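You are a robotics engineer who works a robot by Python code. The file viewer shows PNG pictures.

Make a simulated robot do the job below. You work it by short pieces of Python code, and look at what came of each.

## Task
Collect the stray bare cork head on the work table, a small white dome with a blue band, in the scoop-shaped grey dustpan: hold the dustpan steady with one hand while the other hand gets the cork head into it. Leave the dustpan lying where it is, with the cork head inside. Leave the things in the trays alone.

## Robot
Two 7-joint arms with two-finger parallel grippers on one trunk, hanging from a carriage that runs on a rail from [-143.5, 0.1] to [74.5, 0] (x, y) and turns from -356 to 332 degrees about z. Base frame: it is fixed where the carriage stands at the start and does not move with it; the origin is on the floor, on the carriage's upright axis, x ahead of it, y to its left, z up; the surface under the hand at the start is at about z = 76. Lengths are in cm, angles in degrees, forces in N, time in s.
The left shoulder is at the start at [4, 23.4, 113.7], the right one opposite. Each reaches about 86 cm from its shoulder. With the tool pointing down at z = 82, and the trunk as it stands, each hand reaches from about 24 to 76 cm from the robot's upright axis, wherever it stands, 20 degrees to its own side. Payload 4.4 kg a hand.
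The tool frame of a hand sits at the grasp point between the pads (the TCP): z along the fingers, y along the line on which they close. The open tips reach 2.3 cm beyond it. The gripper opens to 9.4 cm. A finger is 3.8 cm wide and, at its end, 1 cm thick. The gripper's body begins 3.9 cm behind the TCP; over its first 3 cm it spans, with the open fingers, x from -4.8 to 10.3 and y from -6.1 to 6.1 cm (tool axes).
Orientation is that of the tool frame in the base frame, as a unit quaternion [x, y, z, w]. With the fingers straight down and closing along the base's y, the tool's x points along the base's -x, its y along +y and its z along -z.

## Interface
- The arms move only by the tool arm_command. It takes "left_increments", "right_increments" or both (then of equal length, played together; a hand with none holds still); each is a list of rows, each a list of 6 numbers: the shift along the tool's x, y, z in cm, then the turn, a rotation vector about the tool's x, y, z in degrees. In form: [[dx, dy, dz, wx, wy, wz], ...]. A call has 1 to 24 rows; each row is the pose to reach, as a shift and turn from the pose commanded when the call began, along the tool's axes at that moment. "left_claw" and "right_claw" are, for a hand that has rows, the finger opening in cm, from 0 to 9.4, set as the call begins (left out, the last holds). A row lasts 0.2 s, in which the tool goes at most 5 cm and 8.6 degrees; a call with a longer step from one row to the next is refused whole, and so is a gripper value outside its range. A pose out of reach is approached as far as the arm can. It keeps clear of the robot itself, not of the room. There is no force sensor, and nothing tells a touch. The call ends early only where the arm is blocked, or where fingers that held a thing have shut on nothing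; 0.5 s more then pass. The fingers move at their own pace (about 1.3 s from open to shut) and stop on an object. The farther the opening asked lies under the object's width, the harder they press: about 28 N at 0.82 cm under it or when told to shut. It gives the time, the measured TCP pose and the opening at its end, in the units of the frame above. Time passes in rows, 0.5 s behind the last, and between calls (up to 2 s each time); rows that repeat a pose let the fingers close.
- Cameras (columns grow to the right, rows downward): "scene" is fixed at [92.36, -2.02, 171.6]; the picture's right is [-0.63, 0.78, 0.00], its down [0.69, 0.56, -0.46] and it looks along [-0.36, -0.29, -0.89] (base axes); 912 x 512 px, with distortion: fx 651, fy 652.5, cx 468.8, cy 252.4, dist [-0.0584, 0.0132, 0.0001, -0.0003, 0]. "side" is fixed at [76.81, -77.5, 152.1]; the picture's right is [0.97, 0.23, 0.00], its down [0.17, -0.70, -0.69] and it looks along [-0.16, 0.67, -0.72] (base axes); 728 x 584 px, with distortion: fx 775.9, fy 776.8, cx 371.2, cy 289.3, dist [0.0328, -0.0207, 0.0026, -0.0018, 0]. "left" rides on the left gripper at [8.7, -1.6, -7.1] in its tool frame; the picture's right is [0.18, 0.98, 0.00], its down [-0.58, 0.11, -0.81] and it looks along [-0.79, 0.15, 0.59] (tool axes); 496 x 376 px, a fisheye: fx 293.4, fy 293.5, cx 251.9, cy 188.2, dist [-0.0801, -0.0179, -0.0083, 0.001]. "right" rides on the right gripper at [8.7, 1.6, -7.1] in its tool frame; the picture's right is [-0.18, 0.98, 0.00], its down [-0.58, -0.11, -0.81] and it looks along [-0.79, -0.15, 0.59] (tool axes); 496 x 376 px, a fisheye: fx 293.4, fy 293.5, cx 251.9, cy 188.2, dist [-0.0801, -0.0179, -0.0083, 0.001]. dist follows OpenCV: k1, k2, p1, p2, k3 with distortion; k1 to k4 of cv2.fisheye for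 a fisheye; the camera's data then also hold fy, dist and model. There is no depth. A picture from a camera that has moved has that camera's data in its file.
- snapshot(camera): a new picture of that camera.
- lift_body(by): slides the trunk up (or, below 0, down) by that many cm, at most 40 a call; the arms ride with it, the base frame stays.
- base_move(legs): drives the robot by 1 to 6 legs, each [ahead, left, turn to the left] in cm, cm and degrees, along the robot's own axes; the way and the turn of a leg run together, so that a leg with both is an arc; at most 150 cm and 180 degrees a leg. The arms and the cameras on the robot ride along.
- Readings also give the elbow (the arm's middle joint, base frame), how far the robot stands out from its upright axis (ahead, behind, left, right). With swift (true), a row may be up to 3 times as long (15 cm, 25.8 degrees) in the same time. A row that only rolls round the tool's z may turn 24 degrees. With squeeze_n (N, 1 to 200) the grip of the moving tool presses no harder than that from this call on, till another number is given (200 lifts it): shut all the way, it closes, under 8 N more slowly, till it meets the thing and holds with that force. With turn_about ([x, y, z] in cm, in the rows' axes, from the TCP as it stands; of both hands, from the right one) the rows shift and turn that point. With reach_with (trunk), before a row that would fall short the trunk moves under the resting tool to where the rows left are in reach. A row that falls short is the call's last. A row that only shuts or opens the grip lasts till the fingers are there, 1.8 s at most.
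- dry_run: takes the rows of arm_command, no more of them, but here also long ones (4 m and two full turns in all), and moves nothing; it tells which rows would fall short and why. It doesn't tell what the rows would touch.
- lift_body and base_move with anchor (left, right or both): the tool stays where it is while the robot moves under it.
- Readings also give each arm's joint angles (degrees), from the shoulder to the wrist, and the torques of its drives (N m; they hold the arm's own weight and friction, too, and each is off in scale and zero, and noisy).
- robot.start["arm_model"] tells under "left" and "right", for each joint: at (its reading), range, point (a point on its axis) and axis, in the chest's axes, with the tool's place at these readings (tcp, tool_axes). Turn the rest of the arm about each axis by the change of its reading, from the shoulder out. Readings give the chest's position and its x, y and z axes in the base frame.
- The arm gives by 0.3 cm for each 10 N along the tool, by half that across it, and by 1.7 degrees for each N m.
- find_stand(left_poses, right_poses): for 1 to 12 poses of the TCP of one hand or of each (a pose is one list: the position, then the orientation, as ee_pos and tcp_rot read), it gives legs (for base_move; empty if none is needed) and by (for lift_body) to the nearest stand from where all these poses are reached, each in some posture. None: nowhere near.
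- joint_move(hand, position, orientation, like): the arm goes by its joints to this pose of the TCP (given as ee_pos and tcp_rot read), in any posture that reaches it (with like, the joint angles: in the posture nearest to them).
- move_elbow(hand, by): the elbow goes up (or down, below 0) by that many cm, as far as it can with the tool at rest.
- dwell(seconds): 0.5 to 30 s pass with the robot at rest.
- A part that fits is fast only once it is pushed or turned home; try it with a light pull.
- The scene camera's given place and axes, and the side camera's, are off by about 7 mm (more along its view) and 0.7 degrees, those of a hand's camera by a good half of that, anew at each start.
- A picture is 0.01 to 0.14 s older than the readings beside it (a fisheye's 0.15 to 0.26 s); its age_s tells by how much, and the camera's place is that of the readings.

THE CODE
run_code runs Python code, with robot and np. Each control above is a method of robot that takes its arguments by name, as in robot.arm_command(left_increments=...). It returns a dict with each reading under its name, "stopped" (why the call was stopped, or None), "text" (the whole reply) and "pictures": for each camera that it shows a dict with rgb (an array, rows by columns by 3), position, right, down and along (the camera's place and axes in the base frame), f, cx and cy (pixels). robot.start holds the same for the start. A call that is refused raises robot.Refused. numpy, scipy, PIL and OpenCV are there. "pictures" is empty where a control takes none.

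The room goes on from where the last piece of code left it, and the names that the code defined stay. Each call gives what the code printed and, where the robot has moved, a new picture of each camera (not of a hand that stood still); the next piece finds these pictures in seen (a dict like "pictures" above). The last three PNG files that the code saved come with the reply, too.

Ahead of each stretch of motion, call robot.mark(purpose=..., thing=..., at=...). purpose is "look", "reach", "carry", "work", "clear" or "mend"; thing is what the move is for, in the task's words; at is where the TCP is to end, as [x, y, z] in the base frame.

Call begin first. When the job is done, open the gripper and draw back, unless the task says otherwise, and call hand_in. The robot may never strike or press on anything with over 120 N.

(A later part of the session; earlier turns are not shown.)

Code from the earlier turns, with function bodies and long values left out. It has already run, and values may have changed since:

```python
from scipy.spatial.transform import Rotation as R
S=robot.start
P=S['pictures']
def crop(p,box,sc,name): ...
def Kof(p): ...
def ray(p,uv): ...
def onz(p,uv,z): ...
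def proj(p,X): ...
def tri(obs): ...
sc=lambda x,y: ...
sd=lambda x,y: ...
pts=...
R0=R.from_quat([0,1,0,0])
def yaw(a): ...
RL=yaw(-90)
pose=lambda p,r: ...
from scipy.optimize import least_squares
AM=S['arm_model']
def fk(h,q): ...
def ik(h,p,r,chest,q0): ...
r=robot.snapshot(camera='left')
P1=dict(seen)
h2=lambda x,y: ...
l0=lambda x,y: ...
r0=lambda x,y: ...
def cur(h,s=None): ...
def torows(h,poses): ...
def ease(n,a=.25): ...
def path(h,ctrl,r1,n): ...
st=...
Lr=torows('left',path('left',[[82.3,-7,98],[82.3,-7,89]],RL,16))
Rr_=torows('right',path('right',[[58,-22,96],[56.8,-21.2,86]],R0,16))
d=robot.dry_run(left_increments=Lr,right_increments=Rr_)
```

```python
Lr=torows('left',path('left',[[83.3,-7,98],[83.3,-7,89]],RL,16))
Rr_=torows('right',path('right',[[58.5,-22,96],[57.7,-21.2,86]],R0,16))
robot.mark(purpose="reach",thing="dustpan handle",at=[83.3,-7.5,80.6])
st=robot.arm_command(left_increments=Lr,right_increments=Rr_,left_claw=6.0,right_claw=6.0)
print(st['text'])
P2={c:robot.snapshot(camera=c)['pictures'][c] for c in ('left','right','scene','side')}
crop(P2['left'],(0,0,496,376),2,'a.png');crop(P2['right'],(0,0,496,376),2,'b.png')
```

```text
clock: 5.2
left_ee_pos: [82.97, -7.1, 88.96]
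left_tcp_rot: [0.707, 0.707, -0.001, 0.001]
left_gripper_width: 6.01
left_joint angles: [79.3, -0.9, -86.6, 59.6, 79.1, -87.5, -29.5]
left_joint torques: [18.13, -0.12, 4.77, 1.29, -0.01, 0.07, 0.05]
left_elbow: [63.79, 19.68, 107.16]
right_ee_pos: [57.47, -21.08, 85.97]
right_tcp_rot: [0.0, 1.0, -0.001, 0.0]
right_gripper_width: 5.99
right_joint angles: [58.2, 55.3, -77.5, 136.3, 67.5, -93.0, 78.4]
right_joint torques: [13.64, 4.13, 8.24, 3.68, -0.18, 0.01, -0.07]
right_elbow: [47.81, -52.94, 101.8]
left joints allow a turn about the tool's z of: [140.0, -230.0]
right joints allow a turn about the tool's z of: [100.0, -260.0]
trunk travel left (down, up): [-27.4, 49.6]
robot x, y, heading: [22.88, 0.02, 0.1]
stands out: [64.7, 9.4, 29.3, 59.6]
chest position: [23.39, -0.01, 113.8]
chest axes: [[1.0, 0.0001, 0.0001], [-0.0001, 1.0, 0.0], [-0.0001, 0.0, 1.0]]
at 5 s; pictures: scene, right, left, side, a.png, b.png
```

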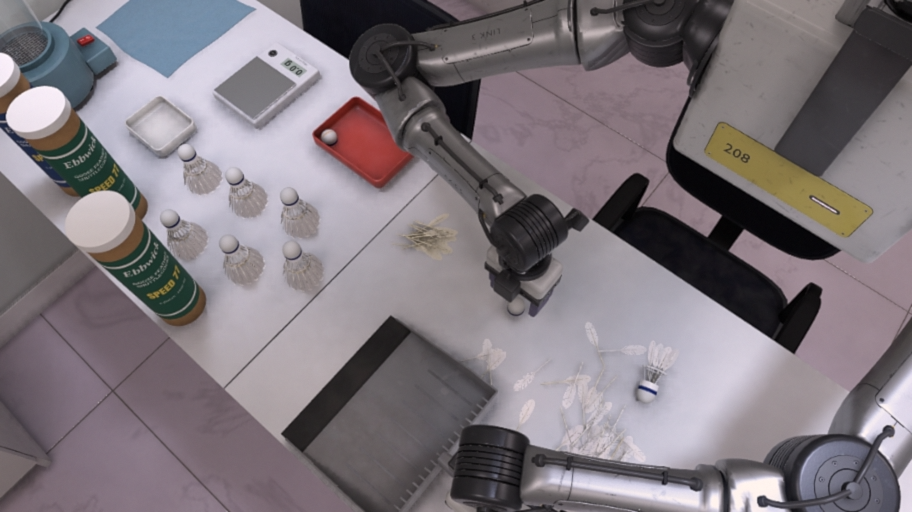

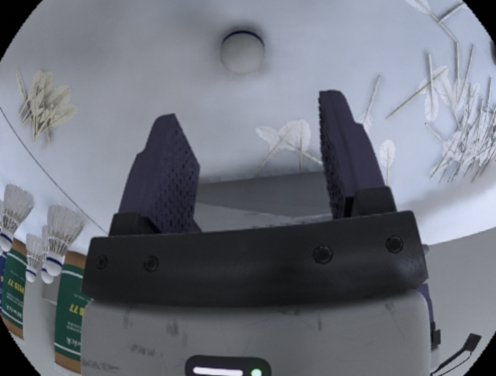

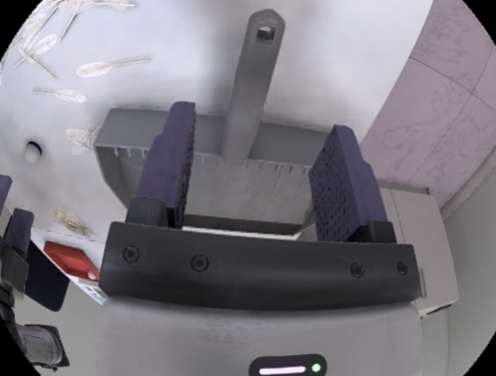

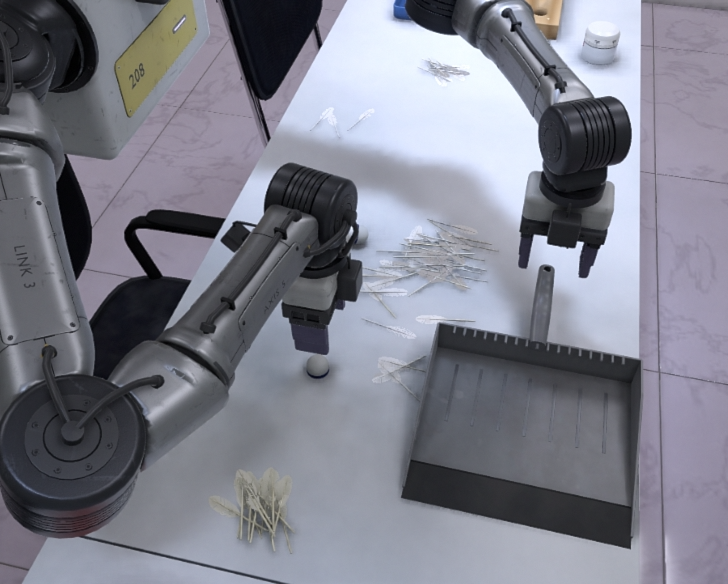

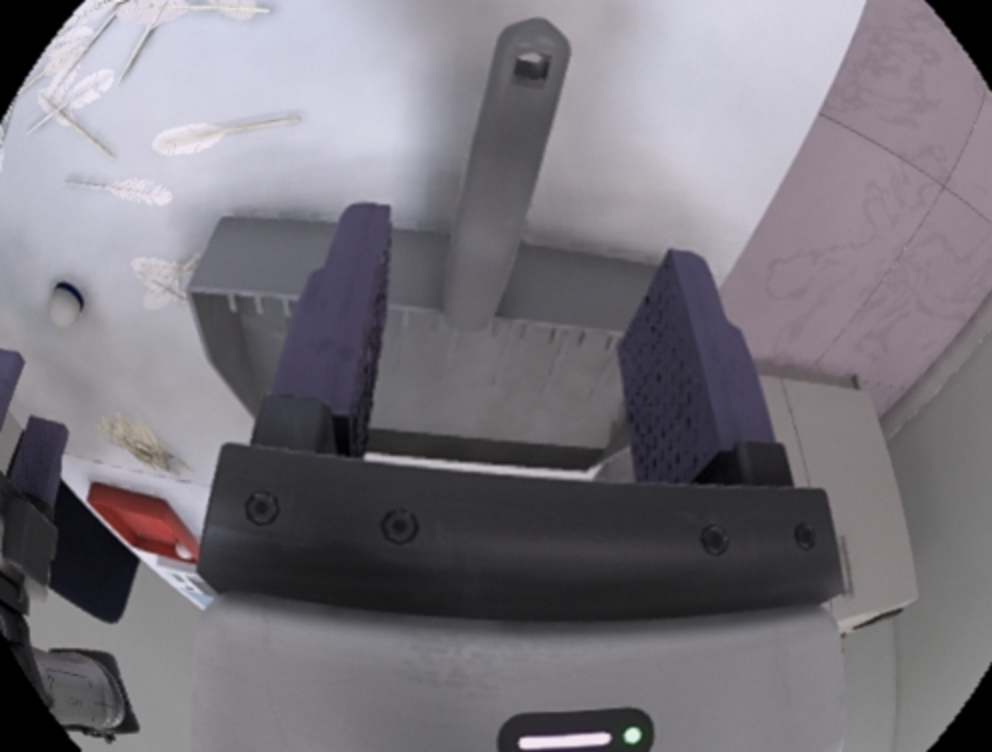

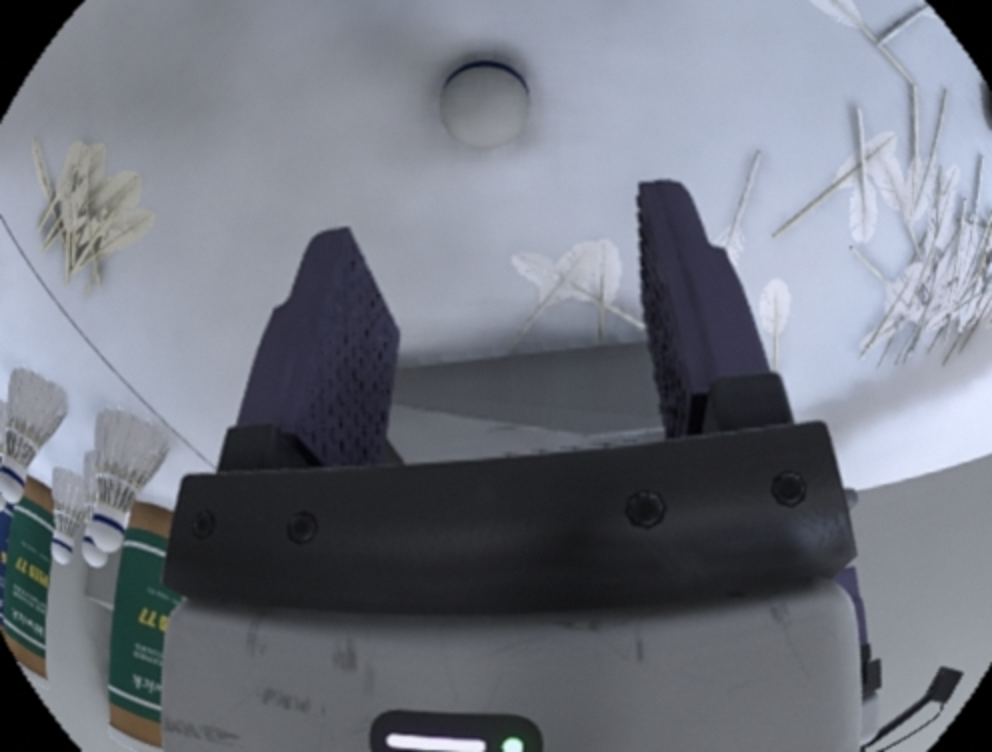

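```python
V={'sc':(P['scene'],'scene',0),'sd':(P['side'],'side',0),'L0':(P['left'],'left',0),'R0':(P['right'],'right',0),'L1':(P1['left'],'left',1),'R1':(P1['right'],'right',1),'L2':(P2['left'],'left',2),'R2':(P2['right'],'right',2)}
F={'cork':{'sc':pts['cork'][0],'sd':pts['cork'][1],'L0':l0(273,201),'R0':r0(401,130),'L2':h2(66,304),'R2':h2(485,104)},
'hole':{'sc':pts['hole'][0],'sd':pts['hole'][1],'L0':l0(688,748),'R0':r0(676,598),'L1':h2(393,229),'R1':h2(929,181),'L2':h2(531,68)},
'backA':{'sc':pts['backA'][0],'sd':pts['backA'][1],'L2':h2(187,291),'L1':h2(226,56),'R1':h2(840,40)},
'lipA':{'sc':pts['lipA'][0],'sd':pts['lipA'][1],'L0':l0(94,438),'R0':r0(81,401),'L1':h2(53,74),'R1':h2(544,16)},
'lipB':{'sc':pts['lipB'][0],'sd':pts['lipB'][1],'L0':l0(212,706),'R0':r0(115,692),'L1':h2(91,267),'R1':h2(583,251)},
'lipA2':{'sc':pts['lipA2'][0],'sd':pts['lipA2'][1],'L1':h2(78,71),'R1':h2(607,16)},
'hroot':{'sc':sc(545,555),'sd':sd(773,337),'L2':h2(468,329)},
'f1':{'sc':sc(873,268),'sd':sd(246,265),'L2':h2(66,183),'R2':h2(758,151),'R0':r0(581,200),'L0':l0(498,265)},
'f2':{'sc':sc(748,525),'sd':sd(586,274),'L2':h2(300,120),'L1':h2(331,76)},
'f3':{'sc':sc(844,343),'sd':sd(212,183),'R2':h2(773,236),'R0':r0(591,267)}}
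st2=st
FT=[('left',-3.0,h2(390,206)),('left',3.0,h2(670,250)),('left',-4.7,h2(314,200)),('left',4.7,h2(733,263)),('right',-3,h2(348,227)),('right',3,h2(640,183)),('right',-4.7,h2(282,241)),('right',4.7,h2(719,178))]
cams=['scene','side','left','right']
def adj(p,e,off=np.zeros(3)):
    M=np.array([p['right'],p['down'],p['along']]).T
    M2=M@R.from_rotvec(np.radians(e[3:])).as_matrix()
    q=dict(p);q['position']=np.array(p['position'])+M@e[:3]+off;q['right'],q['down'],q['along']=M2.T;return q
def BA():
    names=list(F)
    x0=np.r_[np.zeros(24),np.zeros(6),[1.7,0,2.3],np.concatenate([tri([(V[v][0],uv) for v,uv in F[n].items()])[0] for n in names])]
    def un(x):
        E={c:x[6*i:6*i+6] for i,c in enumerate(cams)};O=[np.zeros(3),x[24:27],x[27:30]]
        return E,O,x[30:33],dict(zip(names,x[33:].reshape(-1,3)))
    def f(x):
        E,O,ft,X=un(x);res=[]
        W={v:adj(p,E[c],O[k]) for v,(p,c,k) in V.items()}
        for n in names:
            for v,uv in F[n].items(): res+=list((proj(W[v],X[n])[0]-uv)/.8)
        for h,y,uv in FT:
            p0,r_=cur(h,st2)
            res+=list((proj(adj(P2[h],E[h]),p0+r_.apply([ft[0],y+np.sign(y)*ft[1],ft[2]]))[0]-uv)/1.5)
        for c in cams:
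            s=1 if c in cams[:2] else .55
            res+=list(E[c]/(s*np.array([.5,.5,.8,.5,.5,.5])))
        res+=list(O[1]/[.6,.2,.15])+list(O[2]/[.4,.2,.15])+list((ft-[1.7,0,2.3])/[.2,.1,.1])
        return np.array(res)
    s=least_squares(f,x0);E,O,ft,X=un(s.x)
    print('rms',np.sqrt(np.mean(s.fun**2)),E,O,ft)
    for n in names: print(n,X[n]-O[2])
    return E,O,X
E,O,X=BA()
pl=adj(P2['left'],E['left']);pr=adj(P2['right'],E['right'])
for a,b in [((494,50),(570,55)),((470,150),(542,160)),((452,230),(522,240)),((444,305),(499,315))]:
    print(onz(pl,h2(*a),80.6),onz(pl,h2(*b),80.6))
print(onz(pr,h2(441,104),76.5),onz(pr,h2(529,100),76.5))
crop(P2['right'],(200,10,290,100),8,'a.png');crop(P2['side'],(280,310,360,390),9,'b.png');crop(P2['left'],(0,120,70,190),10,'c.png')
```

```text
rms 3.4065508582006543 {'scene': array([-1.4 , -0.68, -2.25,  0.15,  0.36, -1.23]), 'side': array([-0.49,  0.1 ,  1.88, -0.28,  0.87,  0.13]), 'left': array([-0.22, -0.16, -0.49,  0.2 , -0.03,  0.  ]), 'right': array([ 0.11,  0.09, -0.22, -0.24, -0.1 , -0.33])} [array([0., 0., 0.]), array([-1.22, -0.15, -0.14]), array([ 0.  ,  0.25, -0.14])] [1.81 0.05 2.33]
cork [ 57.01 -21.77  76.37]
hole [82.67 -3.79 81.58]
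backA [ 70.58 -15.24  80.6 ]
lipA [ 70.64 -36.51  76.01]
lipB [ 94.57 -36.4   75.71]
lipA2 [ 70.91 -32.15  76.74]
hroot [ 82.66 -15.67  80.67]
f1 [ 60.24 -12.41  75.82]
f2 [74.68 -9.61 75.63]
f3 [ 61.68 -12.18  78.73]
[81.69 -3.78 80.6 ] [83.78 -3.5  80.6 ]
[81.58 -7.37 80.6 ] [83.83 -7.33 80.6 ]
[ 81.46 -10.72  80.6 ] [ 83.9  -10.74  80.6 ]
[ 81.62 -14.53  80.6 ] [ 83.82 -14.71  80.6 ]
[ 56.63 -23.02  76.5 ] [ 57.01 -20.28  76.5 ]
at 5 s; pictures: a.png, b.png, c.png
```

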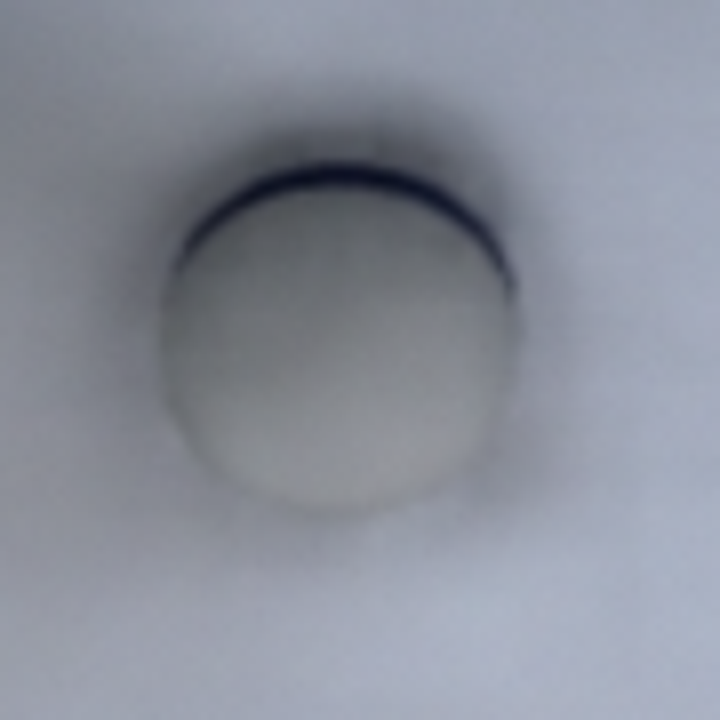

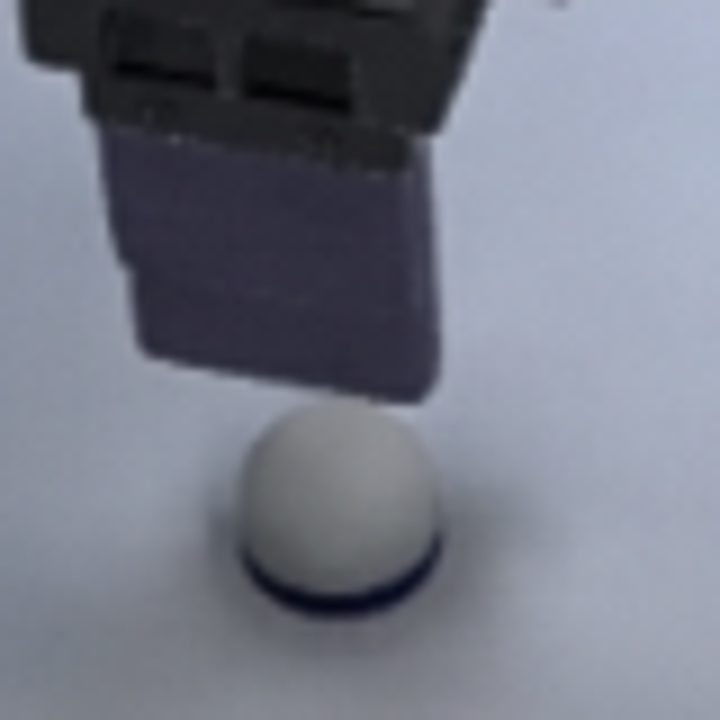

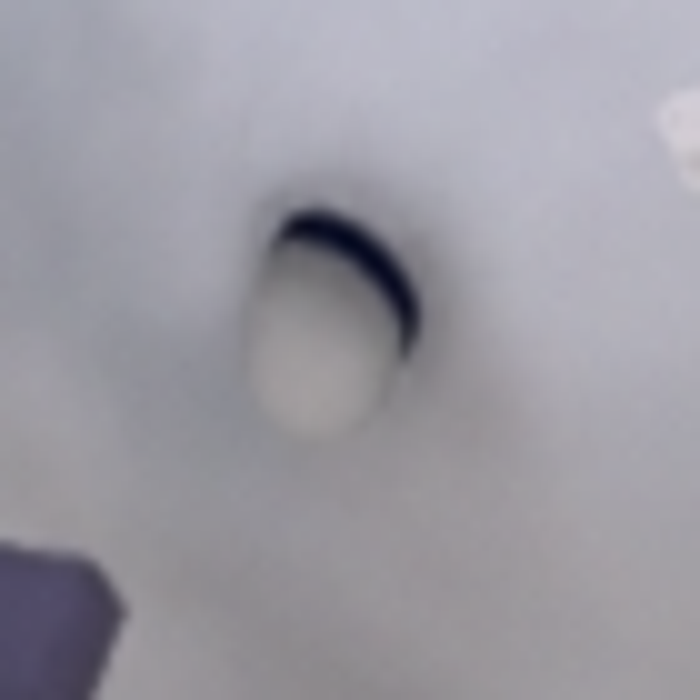

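```python
del F['f3']
E,O,X=BA()
W={v:adj(p,E[c],O[k]) for v,(p,c,k) in V.items()}
for n in F: print(n,{v:(proj(W[v],X[n])[0]-uv).round(1).tolist() for v,uv in F[n].items()})
pl=adj(P2['left'],E['left']);pr=adj(P2['right'],E['right'])
for a,b in [((494,50),(570,55)),((470,150),(542,160)),((452,230),(522,240)),((444,305),(499,315))]:
    print(onz(pl,h2(*a),80.6),onz(pl,h2(*b),80.6))
for z in (76.5,77,77.3):print(onz(pr,h2(441,104),z),onz(pr,h2(529,100),z))
```

```text
rms 0.5737320538360117 {'scene': array([-0.16, -0.07, -1.06,  0.2 , -0.16, -0.1 ]), 'side': array([ 0.25,  0.12, -0.03,  0.03,  0.11,  0.17]), 'left': array([-0.21, -0.16, -0.55, -0.01, -0.18,  0.15]), 'right': array([ 0.12,  0.11, -0.06, -0.15, -0.29, -0.02])} [array([0., 0., 0.]), array([-1.35, -0.09, -0.03]), array([-0.02,  0.11, -0.13])] [1.77 0.05 2.33]
cork [ 56.92 -21.69  76.57]
hole [82.64 -3.69 81.89]
backA [ 70.56 -15.02  80.81]
lipA [ 70.53 -36.39  75.99]
lipB [ 94.57 -36.41  75.8 ]
lipA2 [ 70.79 -31.95  76.69]
hroot [ 82.62 -15.45  80.97]
f1 [ 60.22 -12.36  75.95]
f2 [74.67 -9.45 75.92]
cork {'sc': [0.2, 0.6], 'sd': [-0.2, 0.1], 'L0': [-0.1, 0.3], 'R0': [0.7, 0.5], 'L2': [-0.1, -0.2], 'R2': [-0.5, -0.2]}
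hole {'sc': [0.4, 1.2], 'sd': [0.1, -0.0], 'L0': [-0.4, 0.7], 'R0': [-0.7, 0.2], 'L1': [-0.3, -0.4], 'R1': [0.1, -0.4], 'L2': [-0.3, 0.1]}
backA {'sc': [0.5, -0.9], 'sd': [0.4, -0.2], 'L2': [0.5, -0.0], 'L1': [0.0, -0.2], 'R1': [-0.0, 0.1]}
lipA {'sc': [0.3, 0.2], 'sd': [0.1, 0.1], 'L0': [0.1, 0.0], 'R0': [-0.2, -0.1], 'L1': [-0.4, 0.2], 'R1': [0.0, -0.3]}
lipB {'sc': [0.4, 0.0], 'sd': [-0.4, 0.3], 'L0': [0.1, 0.3], 'R0': [-0.1, 0.8], 'L1': [1.0, 0.1], 'R1': [-0.3, 0.4]}
lipA2 {'sc': [-0.7, -0.2], 'sd': [0.5, -0.2], 'L1': [-0.3, -0.9], 'R1': [0.3, -0.4]}
hroot {'sc': [-0.7, 0.1], 'sd': [0.3, -0.3], 'L2': [-0.4, -0.2]}
f1 {'sc': [-0.1, -0.7], 'sd': [-0.1, 0.0], 'L2': [-0.2, -0.6], 'R2': [-0.2, 1.2], 'R0': [-0.1, -1.5], 'L0': [0.3, -0.4]}
f2 {'sc': [-0.4, -0.3], 'sd': [-0.7, 0.1], 'L2': [-0.1, -0.6], 'L1': [-0.3, 1.1]}
[81.68 -3.82 80.6 ] [83.79 -3.54 80.6 ]
[81.57 -7.42 80.6 ] [83.82 -7.39 80.6 ]
[ 81.43 -10.8   80.6 ] [ 83.89 -10.83  80.6 ]
[ 81.58 -14.64  80.6 ] [ 83.79 -14.84  80.6 ]
[ 56.67 -23.02  76.5 ] [ 57.07 -20.3   76.5 ]
[ 56.44 -22.91  77.  ] [ 56.83 -20.27  77.  ]
[ 56.3  -22.85  77.3 ] [ 56.68 -20.25  77.3 ]
at 5 s; pictures: none, as the robot has not moved
```

```python
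robot.mark(purpose="reach",thing="dustpan handle",at=[82.67,-7.3,81.2])
st=robot.arm_command(left_increments=torows('left',path('left',[[82.67,-7.3,85],[82.67,-7.3,81.2]],RL,6)))
print(st['stopped'],st['left_ee_pos'])
if not st['stopped'] and abs(st['left_ee_pos'][0]-82.67)<.35:
    st=robot.arm_command(left_increments=[[0]*6],left_claw=0,squeeze_n=20)
print(st['text'])
```

```text
None [82.68, -7.34, 81.13]
clock: 9.1
left_ee_pos: [82.49, -7.14, 81.07]
left_tcp_rot: [0.707, 0.707, -0.001, 0.001]
left_gripper_width: 2.18
left_joint angles: [72.7, -2.9, -88.6, 54.2, 74.8, -81.7, -31.9]
left_joint torques: [17.66, -1.6, 4.42, 1.34, 0.0, 0.08, 0.03]
left_elbow: [63.03, 18.39, 102.93]
right_ee_pos: [57.47, -21.07, 85.96]
right_tcp_rot: [0.0, 1.0, -0.001, 0.0]
right_gripper_width: 5.99
right_joint angles: [58.2, 55.3, -77.5, 136.3, 67.5, -93.0, 78.4]
right_joint torques: [13.17, 3.49, 7.4, 3.65, -0.2, 0.08, -0.04]
right_elbow: [47.81, -52.94, 101.8]
left joints allow a turn about the tool's z of: [140.0, -210.0]
trunk travel left (down, up): [-27.4, 49.6]
robot x, y, heading: [22.88, 0.02, 0.1]
stands out: [64.5, 9.4, 29.4, 59.6]
chest position: [23.38, -0.01, 113.8]
chest axes: [[1.0, 0.0001, 0.0], [-0.0001, 1.0, 0.0], [0.0, 0.0, 1.0]]
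at 9 s; pictures: scene, left, side
```

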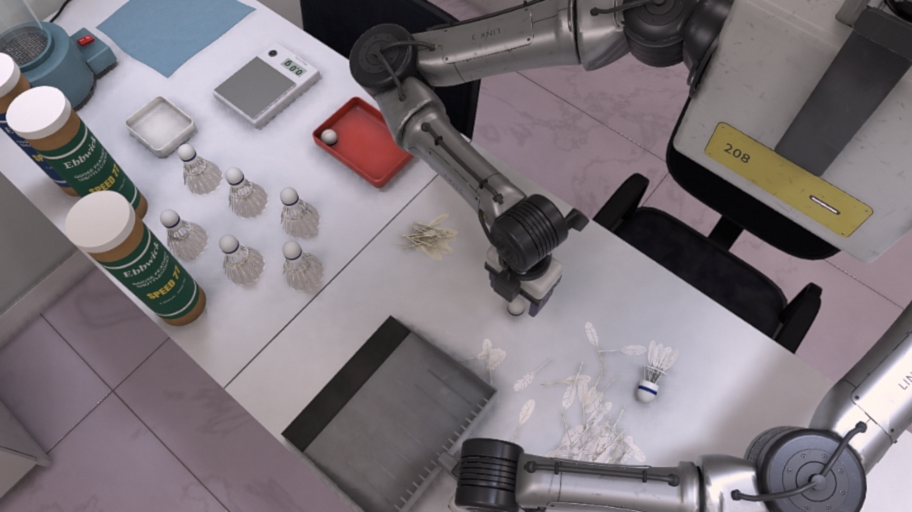

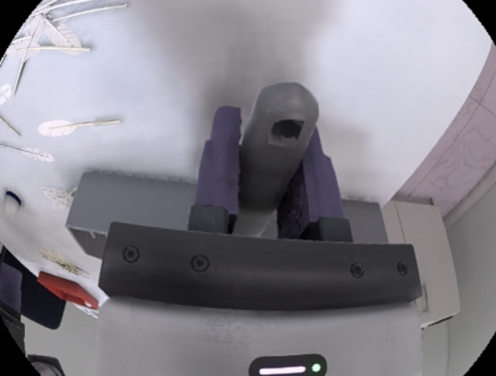

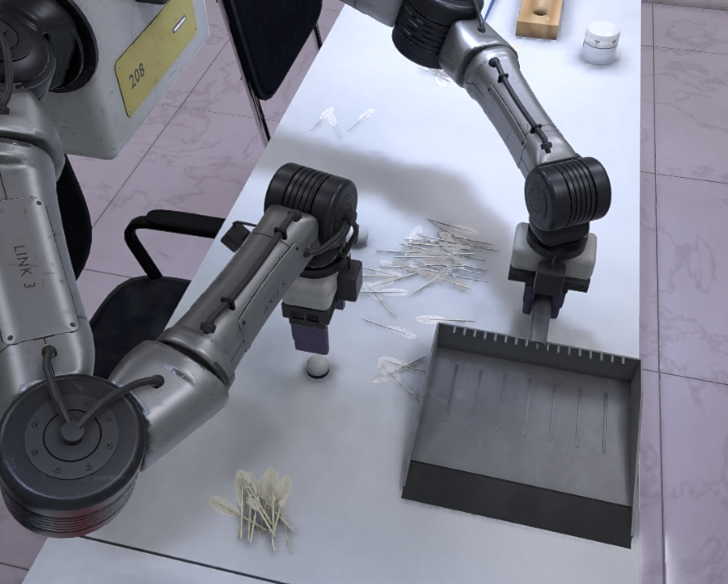

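```python
G=[56.85,-21.65,78.4]
robot.mark(purpose="reach",thing="stray bare cork head",at=G)
st=robot.arm_command(right_increments=torows('right',path('right',[[G[0],G[1],82],G],R0,7)))
print(st['text'])
P3={c:robot.snapshot(camera=c)['pictures'][c] for c in ('left','right','scene','side')}
crop(P3['right'],(100,60,400,260),3,'a.png');crop(P3['left'],(0,150,100,260),8,'b.png');crop(P3['scene'],(465,250,565,350),8,'c.png')
print(proj(adj(P3['right'],E['right']),X['cork']-O[2]))
```

```text
clock: 11.0
left_ee_pos: [82.49, -7.13, 81.07]
left_tcp_rot: [0.707, 0.707, -0.002, 0.0]
left_gripper_width: 2.18
left_joint angles: [72.7, -2.9, -88.6, 54.2, 74.9, -81.7, -31.9]
left_joint torques: [17.57, -1.49, 4.59, 1.38, 0.11, -0.05, -0.03]
left_elbow: [63.03, 18.39, 102.93]
right_ee_pos: [56.79, -21.58, 78.45]
right_tcp_rot: [-0.001, 1.0, -0.001, 0.0]
right_gripper_width: 5.99
right_joint angles: [50.0, 55.0, -82.0, 130.9, 56.5, -85.9, 75.4]
right_joint torques: [12.16, 4.73, 7.89, 4.58, -0.34, 0.0, -0.03]
right_elbow: [46.17, -52.26, 98.83]
right joints allow a turn about the tool's z of: [120.0, -260.0]
trunk travel left (down, up): [-27.4, 49.6]
robot x, y, heading: [22.88, 0.02, 0.1]
stands out: [64.5, 9.4, 29.5, 59.3]
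chest position: [23.38, -0.0, 113.8]
chest axes: [[1.0, 0.0001, 0.0], [-0.0001, 1.0, 0.0], [0.0, 0.0, 1.0]]
[[252.57 144.08]]
at 11 s; pictures: scene, right, side, a.png, b.png, c.png
```

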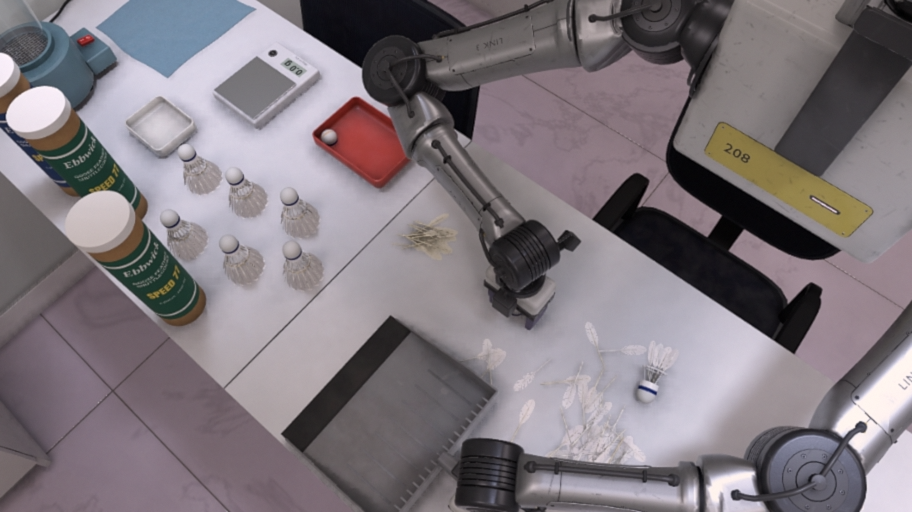

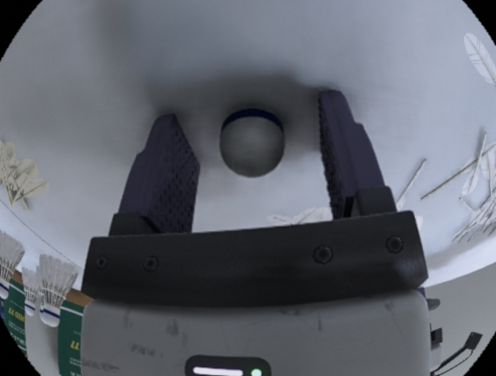

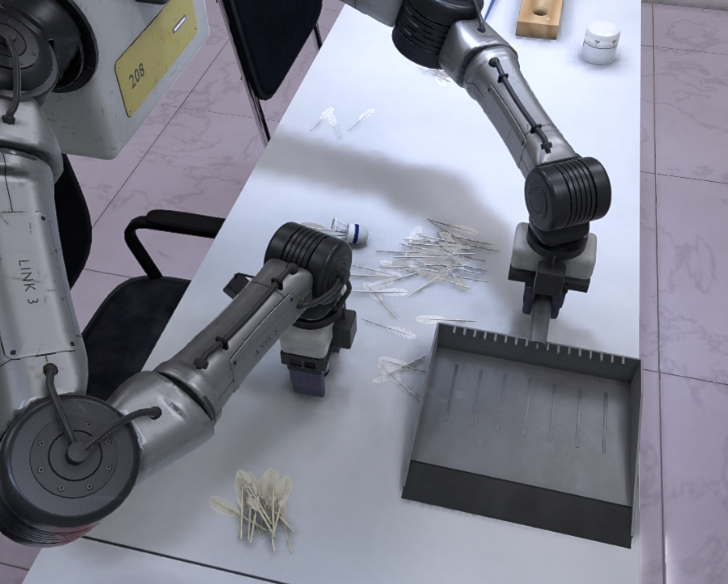

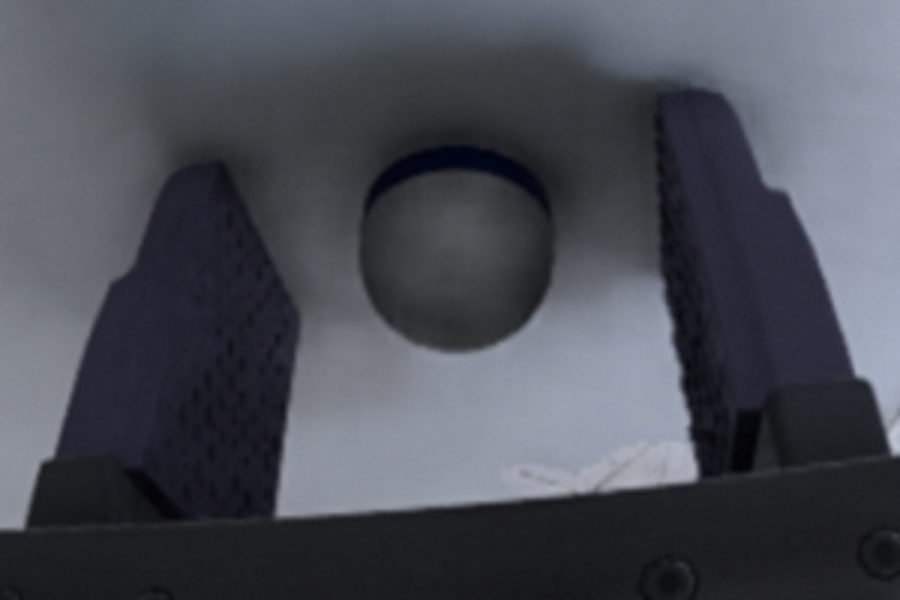

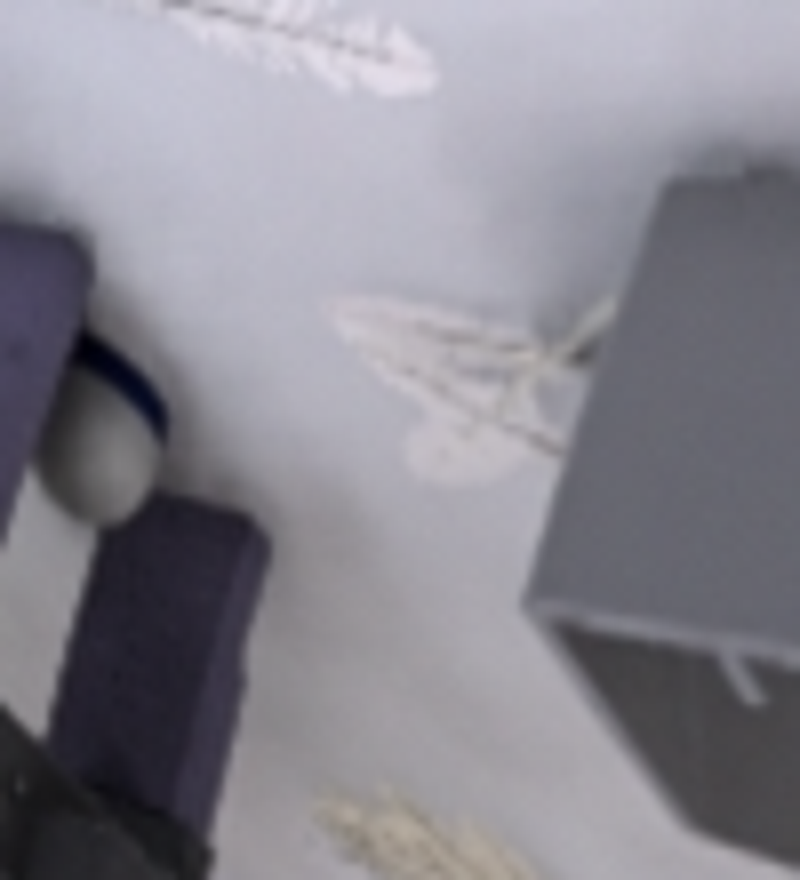

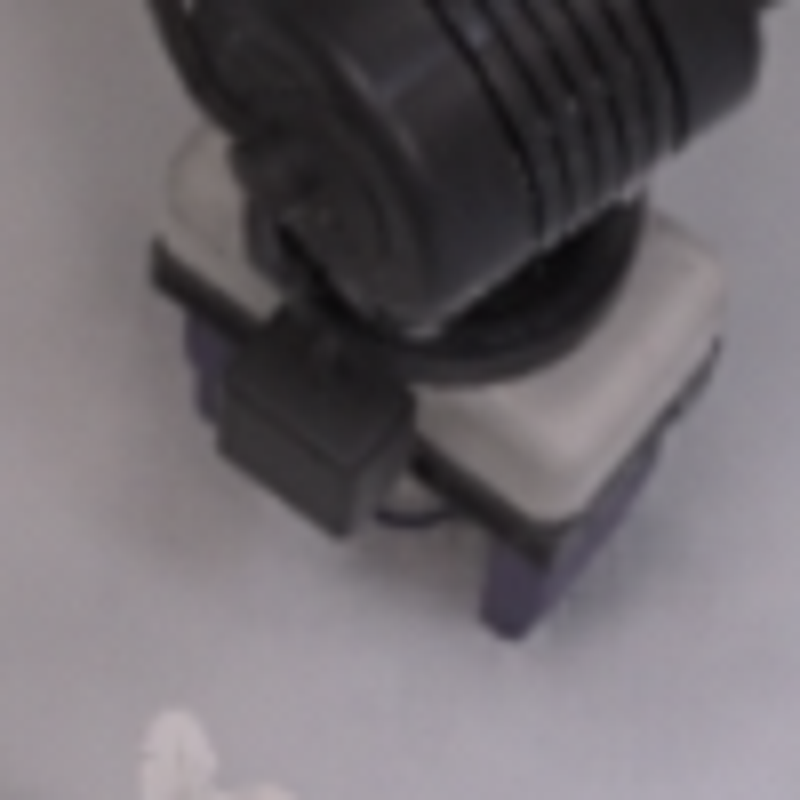

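```python
st=robot.arm_command(right_increments=[[0]*6],right_claw=0,squeeze_n=10)
print(st['stopped'],st['right_ee_pos'],st['right_gripper_width'],st['left_gripper_width'])
for n,a,b in [('rib1',sc(505,299),sd(498,571)),('rib2',sc(466,344),sd(576,587)),('spot',sc(555,361),sd(538,493)),('lipB2',sc(130,543),sd(1052,832))]:
    print(n,tri([(W['sc'],a),(W['sd'],b)]))
print('rib1',tri([(W['sc'],sc(505,299)),(W['sd'],sd(498,571)),(W['R1'],h2(692,42)),(W['L1'],h2(131,81))]))
for z in (75.8,76,76.3,76.6): print(onz(W['sd'],sd(474,349),z),onz(W['sd'],sd(1054,456),z))
print(onz(W['sd'],sd(1084,390),80.7))
crop(P1['right'],(260,0,440,140),6,'a.png');crop(P1['left'],(10,0,150,160),6,'b.png');crop(P2['left'],(160,130,340,250),6,'c.png')
```

```text
None [56.82, -21.6, 78.42] 2.77 2.18
rib1 (array([ 73.6 , -25.71,  76.32]), [0.0, 0.0])
rib2 (array([ 76.62, -25.72,  76.29]), [0.02, 0.02])
spot (array([ 74.49, -21.68,  76.3 ]), [0.05, 0.05])
lipB2 (array([ 94.39, -31.86,  76.23]), [0.06, 0.06])
rib1 (array([ 73.52, -25.71,  76.28]), [0.06, 0.08, 0.08, 0.1])
[ 70.74 -14.59  75.8 ] [ 94.56 -14.63  75.8 ]
[ 70.76 -14.76  76.  ] [ 94.52 -14.79  76.  ]
[ 70.78 -15.01  76.3 ] [ 94.45 -15.04  76.3 ]
[ 70.81 -15.25  76.6 ] [ 94.38 -15.29  76.6 ]
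[ 94.56 -15.14  80.7 ]
at 14 s; pictures: scene, right, side, a.png, b.png, c.png
```

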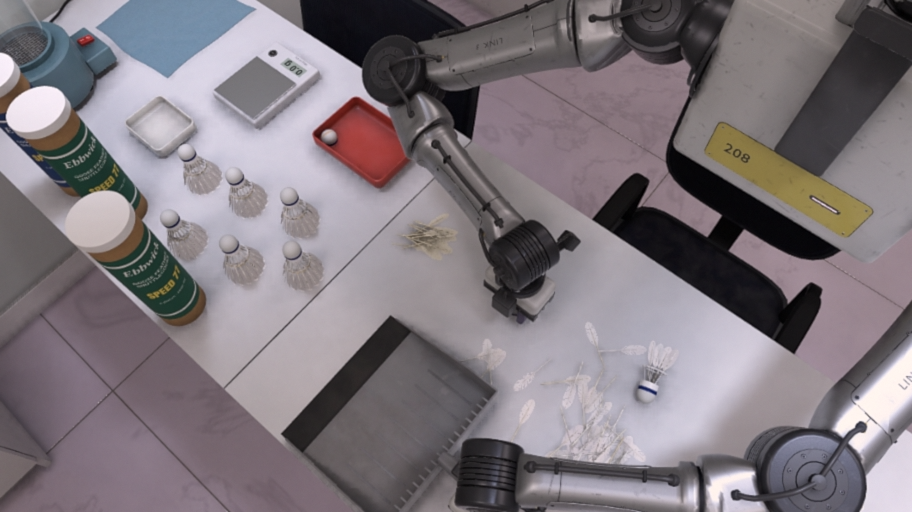

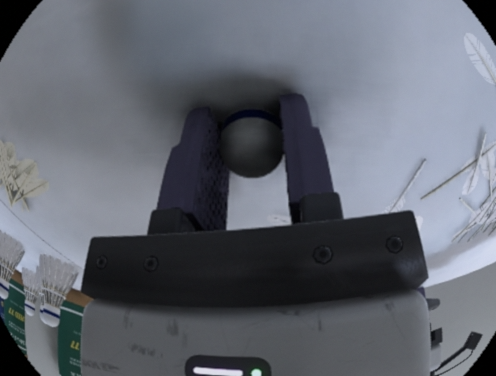

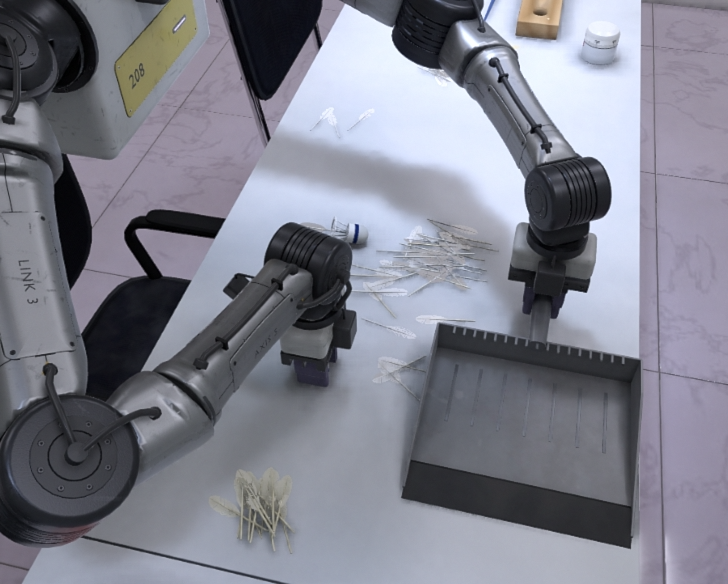

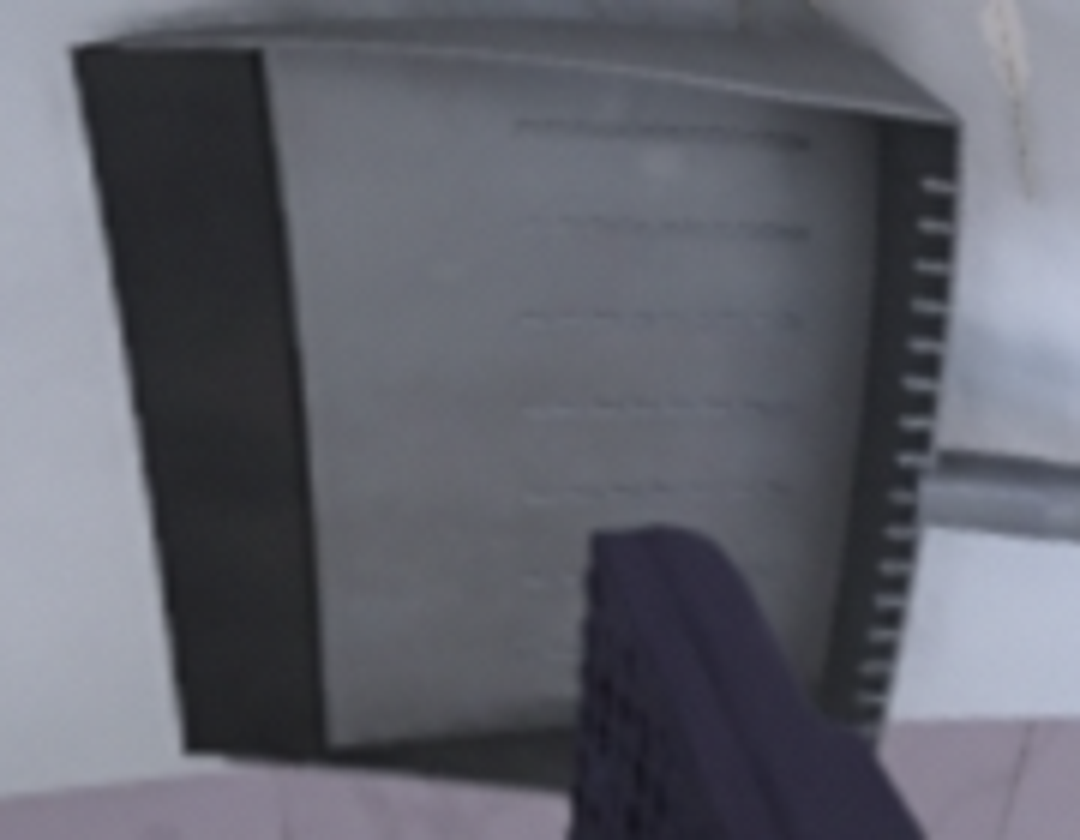

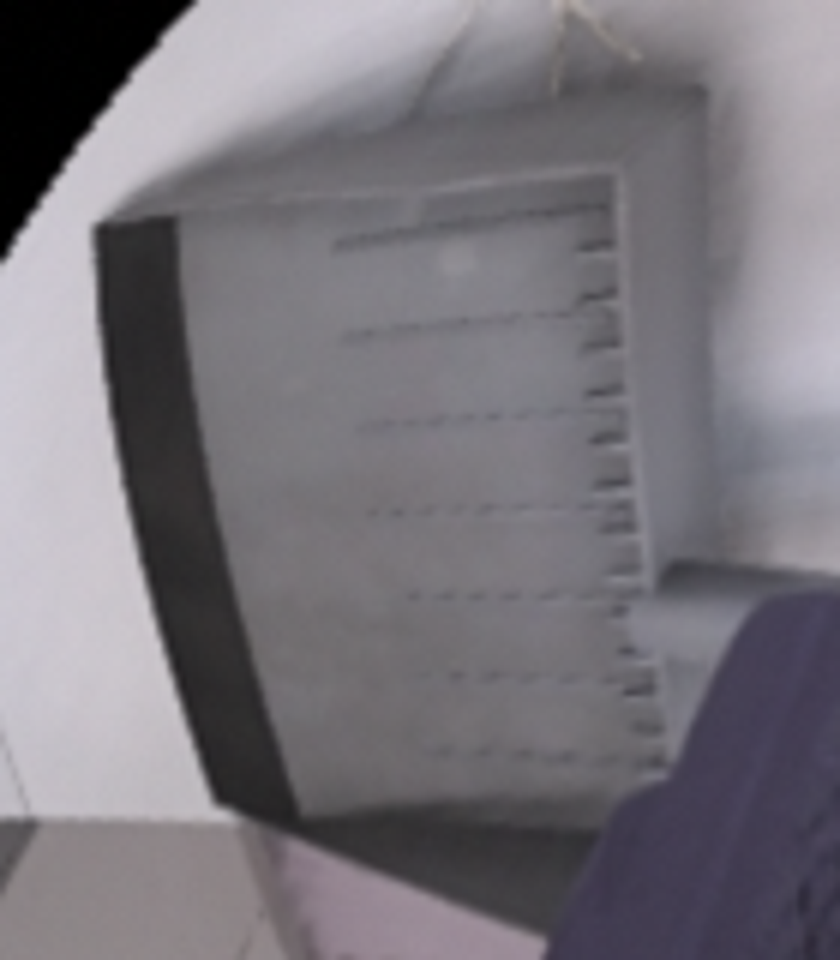

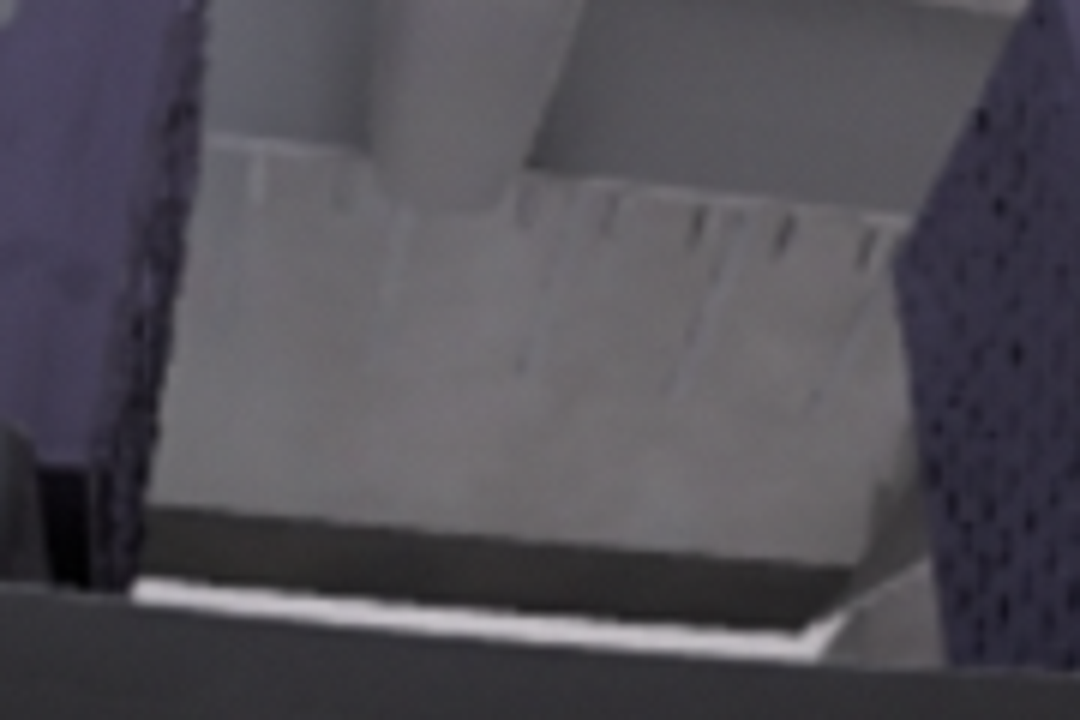

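```python
T=[81.05,-24.3,78.95]
ps=path('right',[[56.8,-21.8,89.5],[81.05,-24.6,89.5],[T[0],T[1],T[2]+.5]],R0,16)
ps=ps[:-1]+[(np.array(T)+[0,0,.2],R0),(np.array(T),R0)]
rows=torows('right',ps)
print(np.array([p for p,_ in ps]))
d=robot.dry_run(right_increments=rows);print(d['text'])
if 'every row is in reach' in d['text']:
    robot.mark(purpose="carry",thing="cork head into the dustpan",at=T)
    st=robot.arm_command(right_increments=rows);print(st['text'])
    P4={c:robot.snapshot(camera=c)['pictures'][c] for c in ('right','side')}
    crop(P4['right'],(100,40,400,260),3,'a.png');crop(P4['side'],(400,300,660,560),4,'b.png')
```

```text
[[ 56.83 -21.61  78.76]
 [ 56.94 -21.64  79.76]
 [ 57.46 -21.73  81.35]
 [ 58.81 -21.92  83.25]
 [ 60.93 -22.19  84.87]
 [ 63.37 -22.49  85.94]
 [ 65.96 -22.8   86.58]
 [ 68.62 -23.1   86.85]
 [ 71.29 -23.4   86.77]
 [ 73.92 -23.69  86.34]
 [ 76.46 -23.95  85.49]
 [ 78.74 -24.17  84.1 ]
 [ 80.27 -24.3   82.34]
 [ 80.9  -24.32  80.78]
 [ 81.04 -24.31  79.79]
 [ 81.05 -24.3   79.15]
 [ 81.05 -24.3   78.95]]
every row is in reach
clock: 17.4
left_ee_pos: [82.49, -7.14, 81.07]
left_tcp_rot: [0.707, 0.707, -0.002, 0.0]
left_gripper_width: 2.18
left_joint angles: [72.8, -2.9, -88.6, 54.2, 74.9, -81.8, -32.0]
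left_joint torques: [17.75, -1.49, 4.5, 1.21, 0.03, 0.0, -0.07]
left_elbow: [63.03, 18.39, 102.93]
right_ee_pos: [80.96, -24.43, 79.0]
right_tcp_rot: [-0.001, 1.0, -0.001, -0.001]
right_gripper_width: 2.77
right_joint angles: [62.5, 38.4, -76.4, 82.8, 69.3, -83.4, 43.0]
right_joint torques: [20.17, 2.77, 9.16, 3.27, -0.37, 0.08, -0.01]
right_elbow: [55.63, -44.19, 100.17]
right joints allow a turn about the tool's z of: [130.0, -210.0]
trunk travel left (down, up): [-27.4, 49.6]
robot x, y, heading: [22.88, 0.02, 0.1]
stands out: [64.5, 9.4, 29.5, 52.1]
chest position: [23.38, -0.01, 113.78]
chest axes: [[1.0, 0.0, 0.0], [0.0, 1.0, 0.0], [0.0, 0.0, 1.0]]
at 17 s; pictures: scene, right, side, a.png, b.png
```

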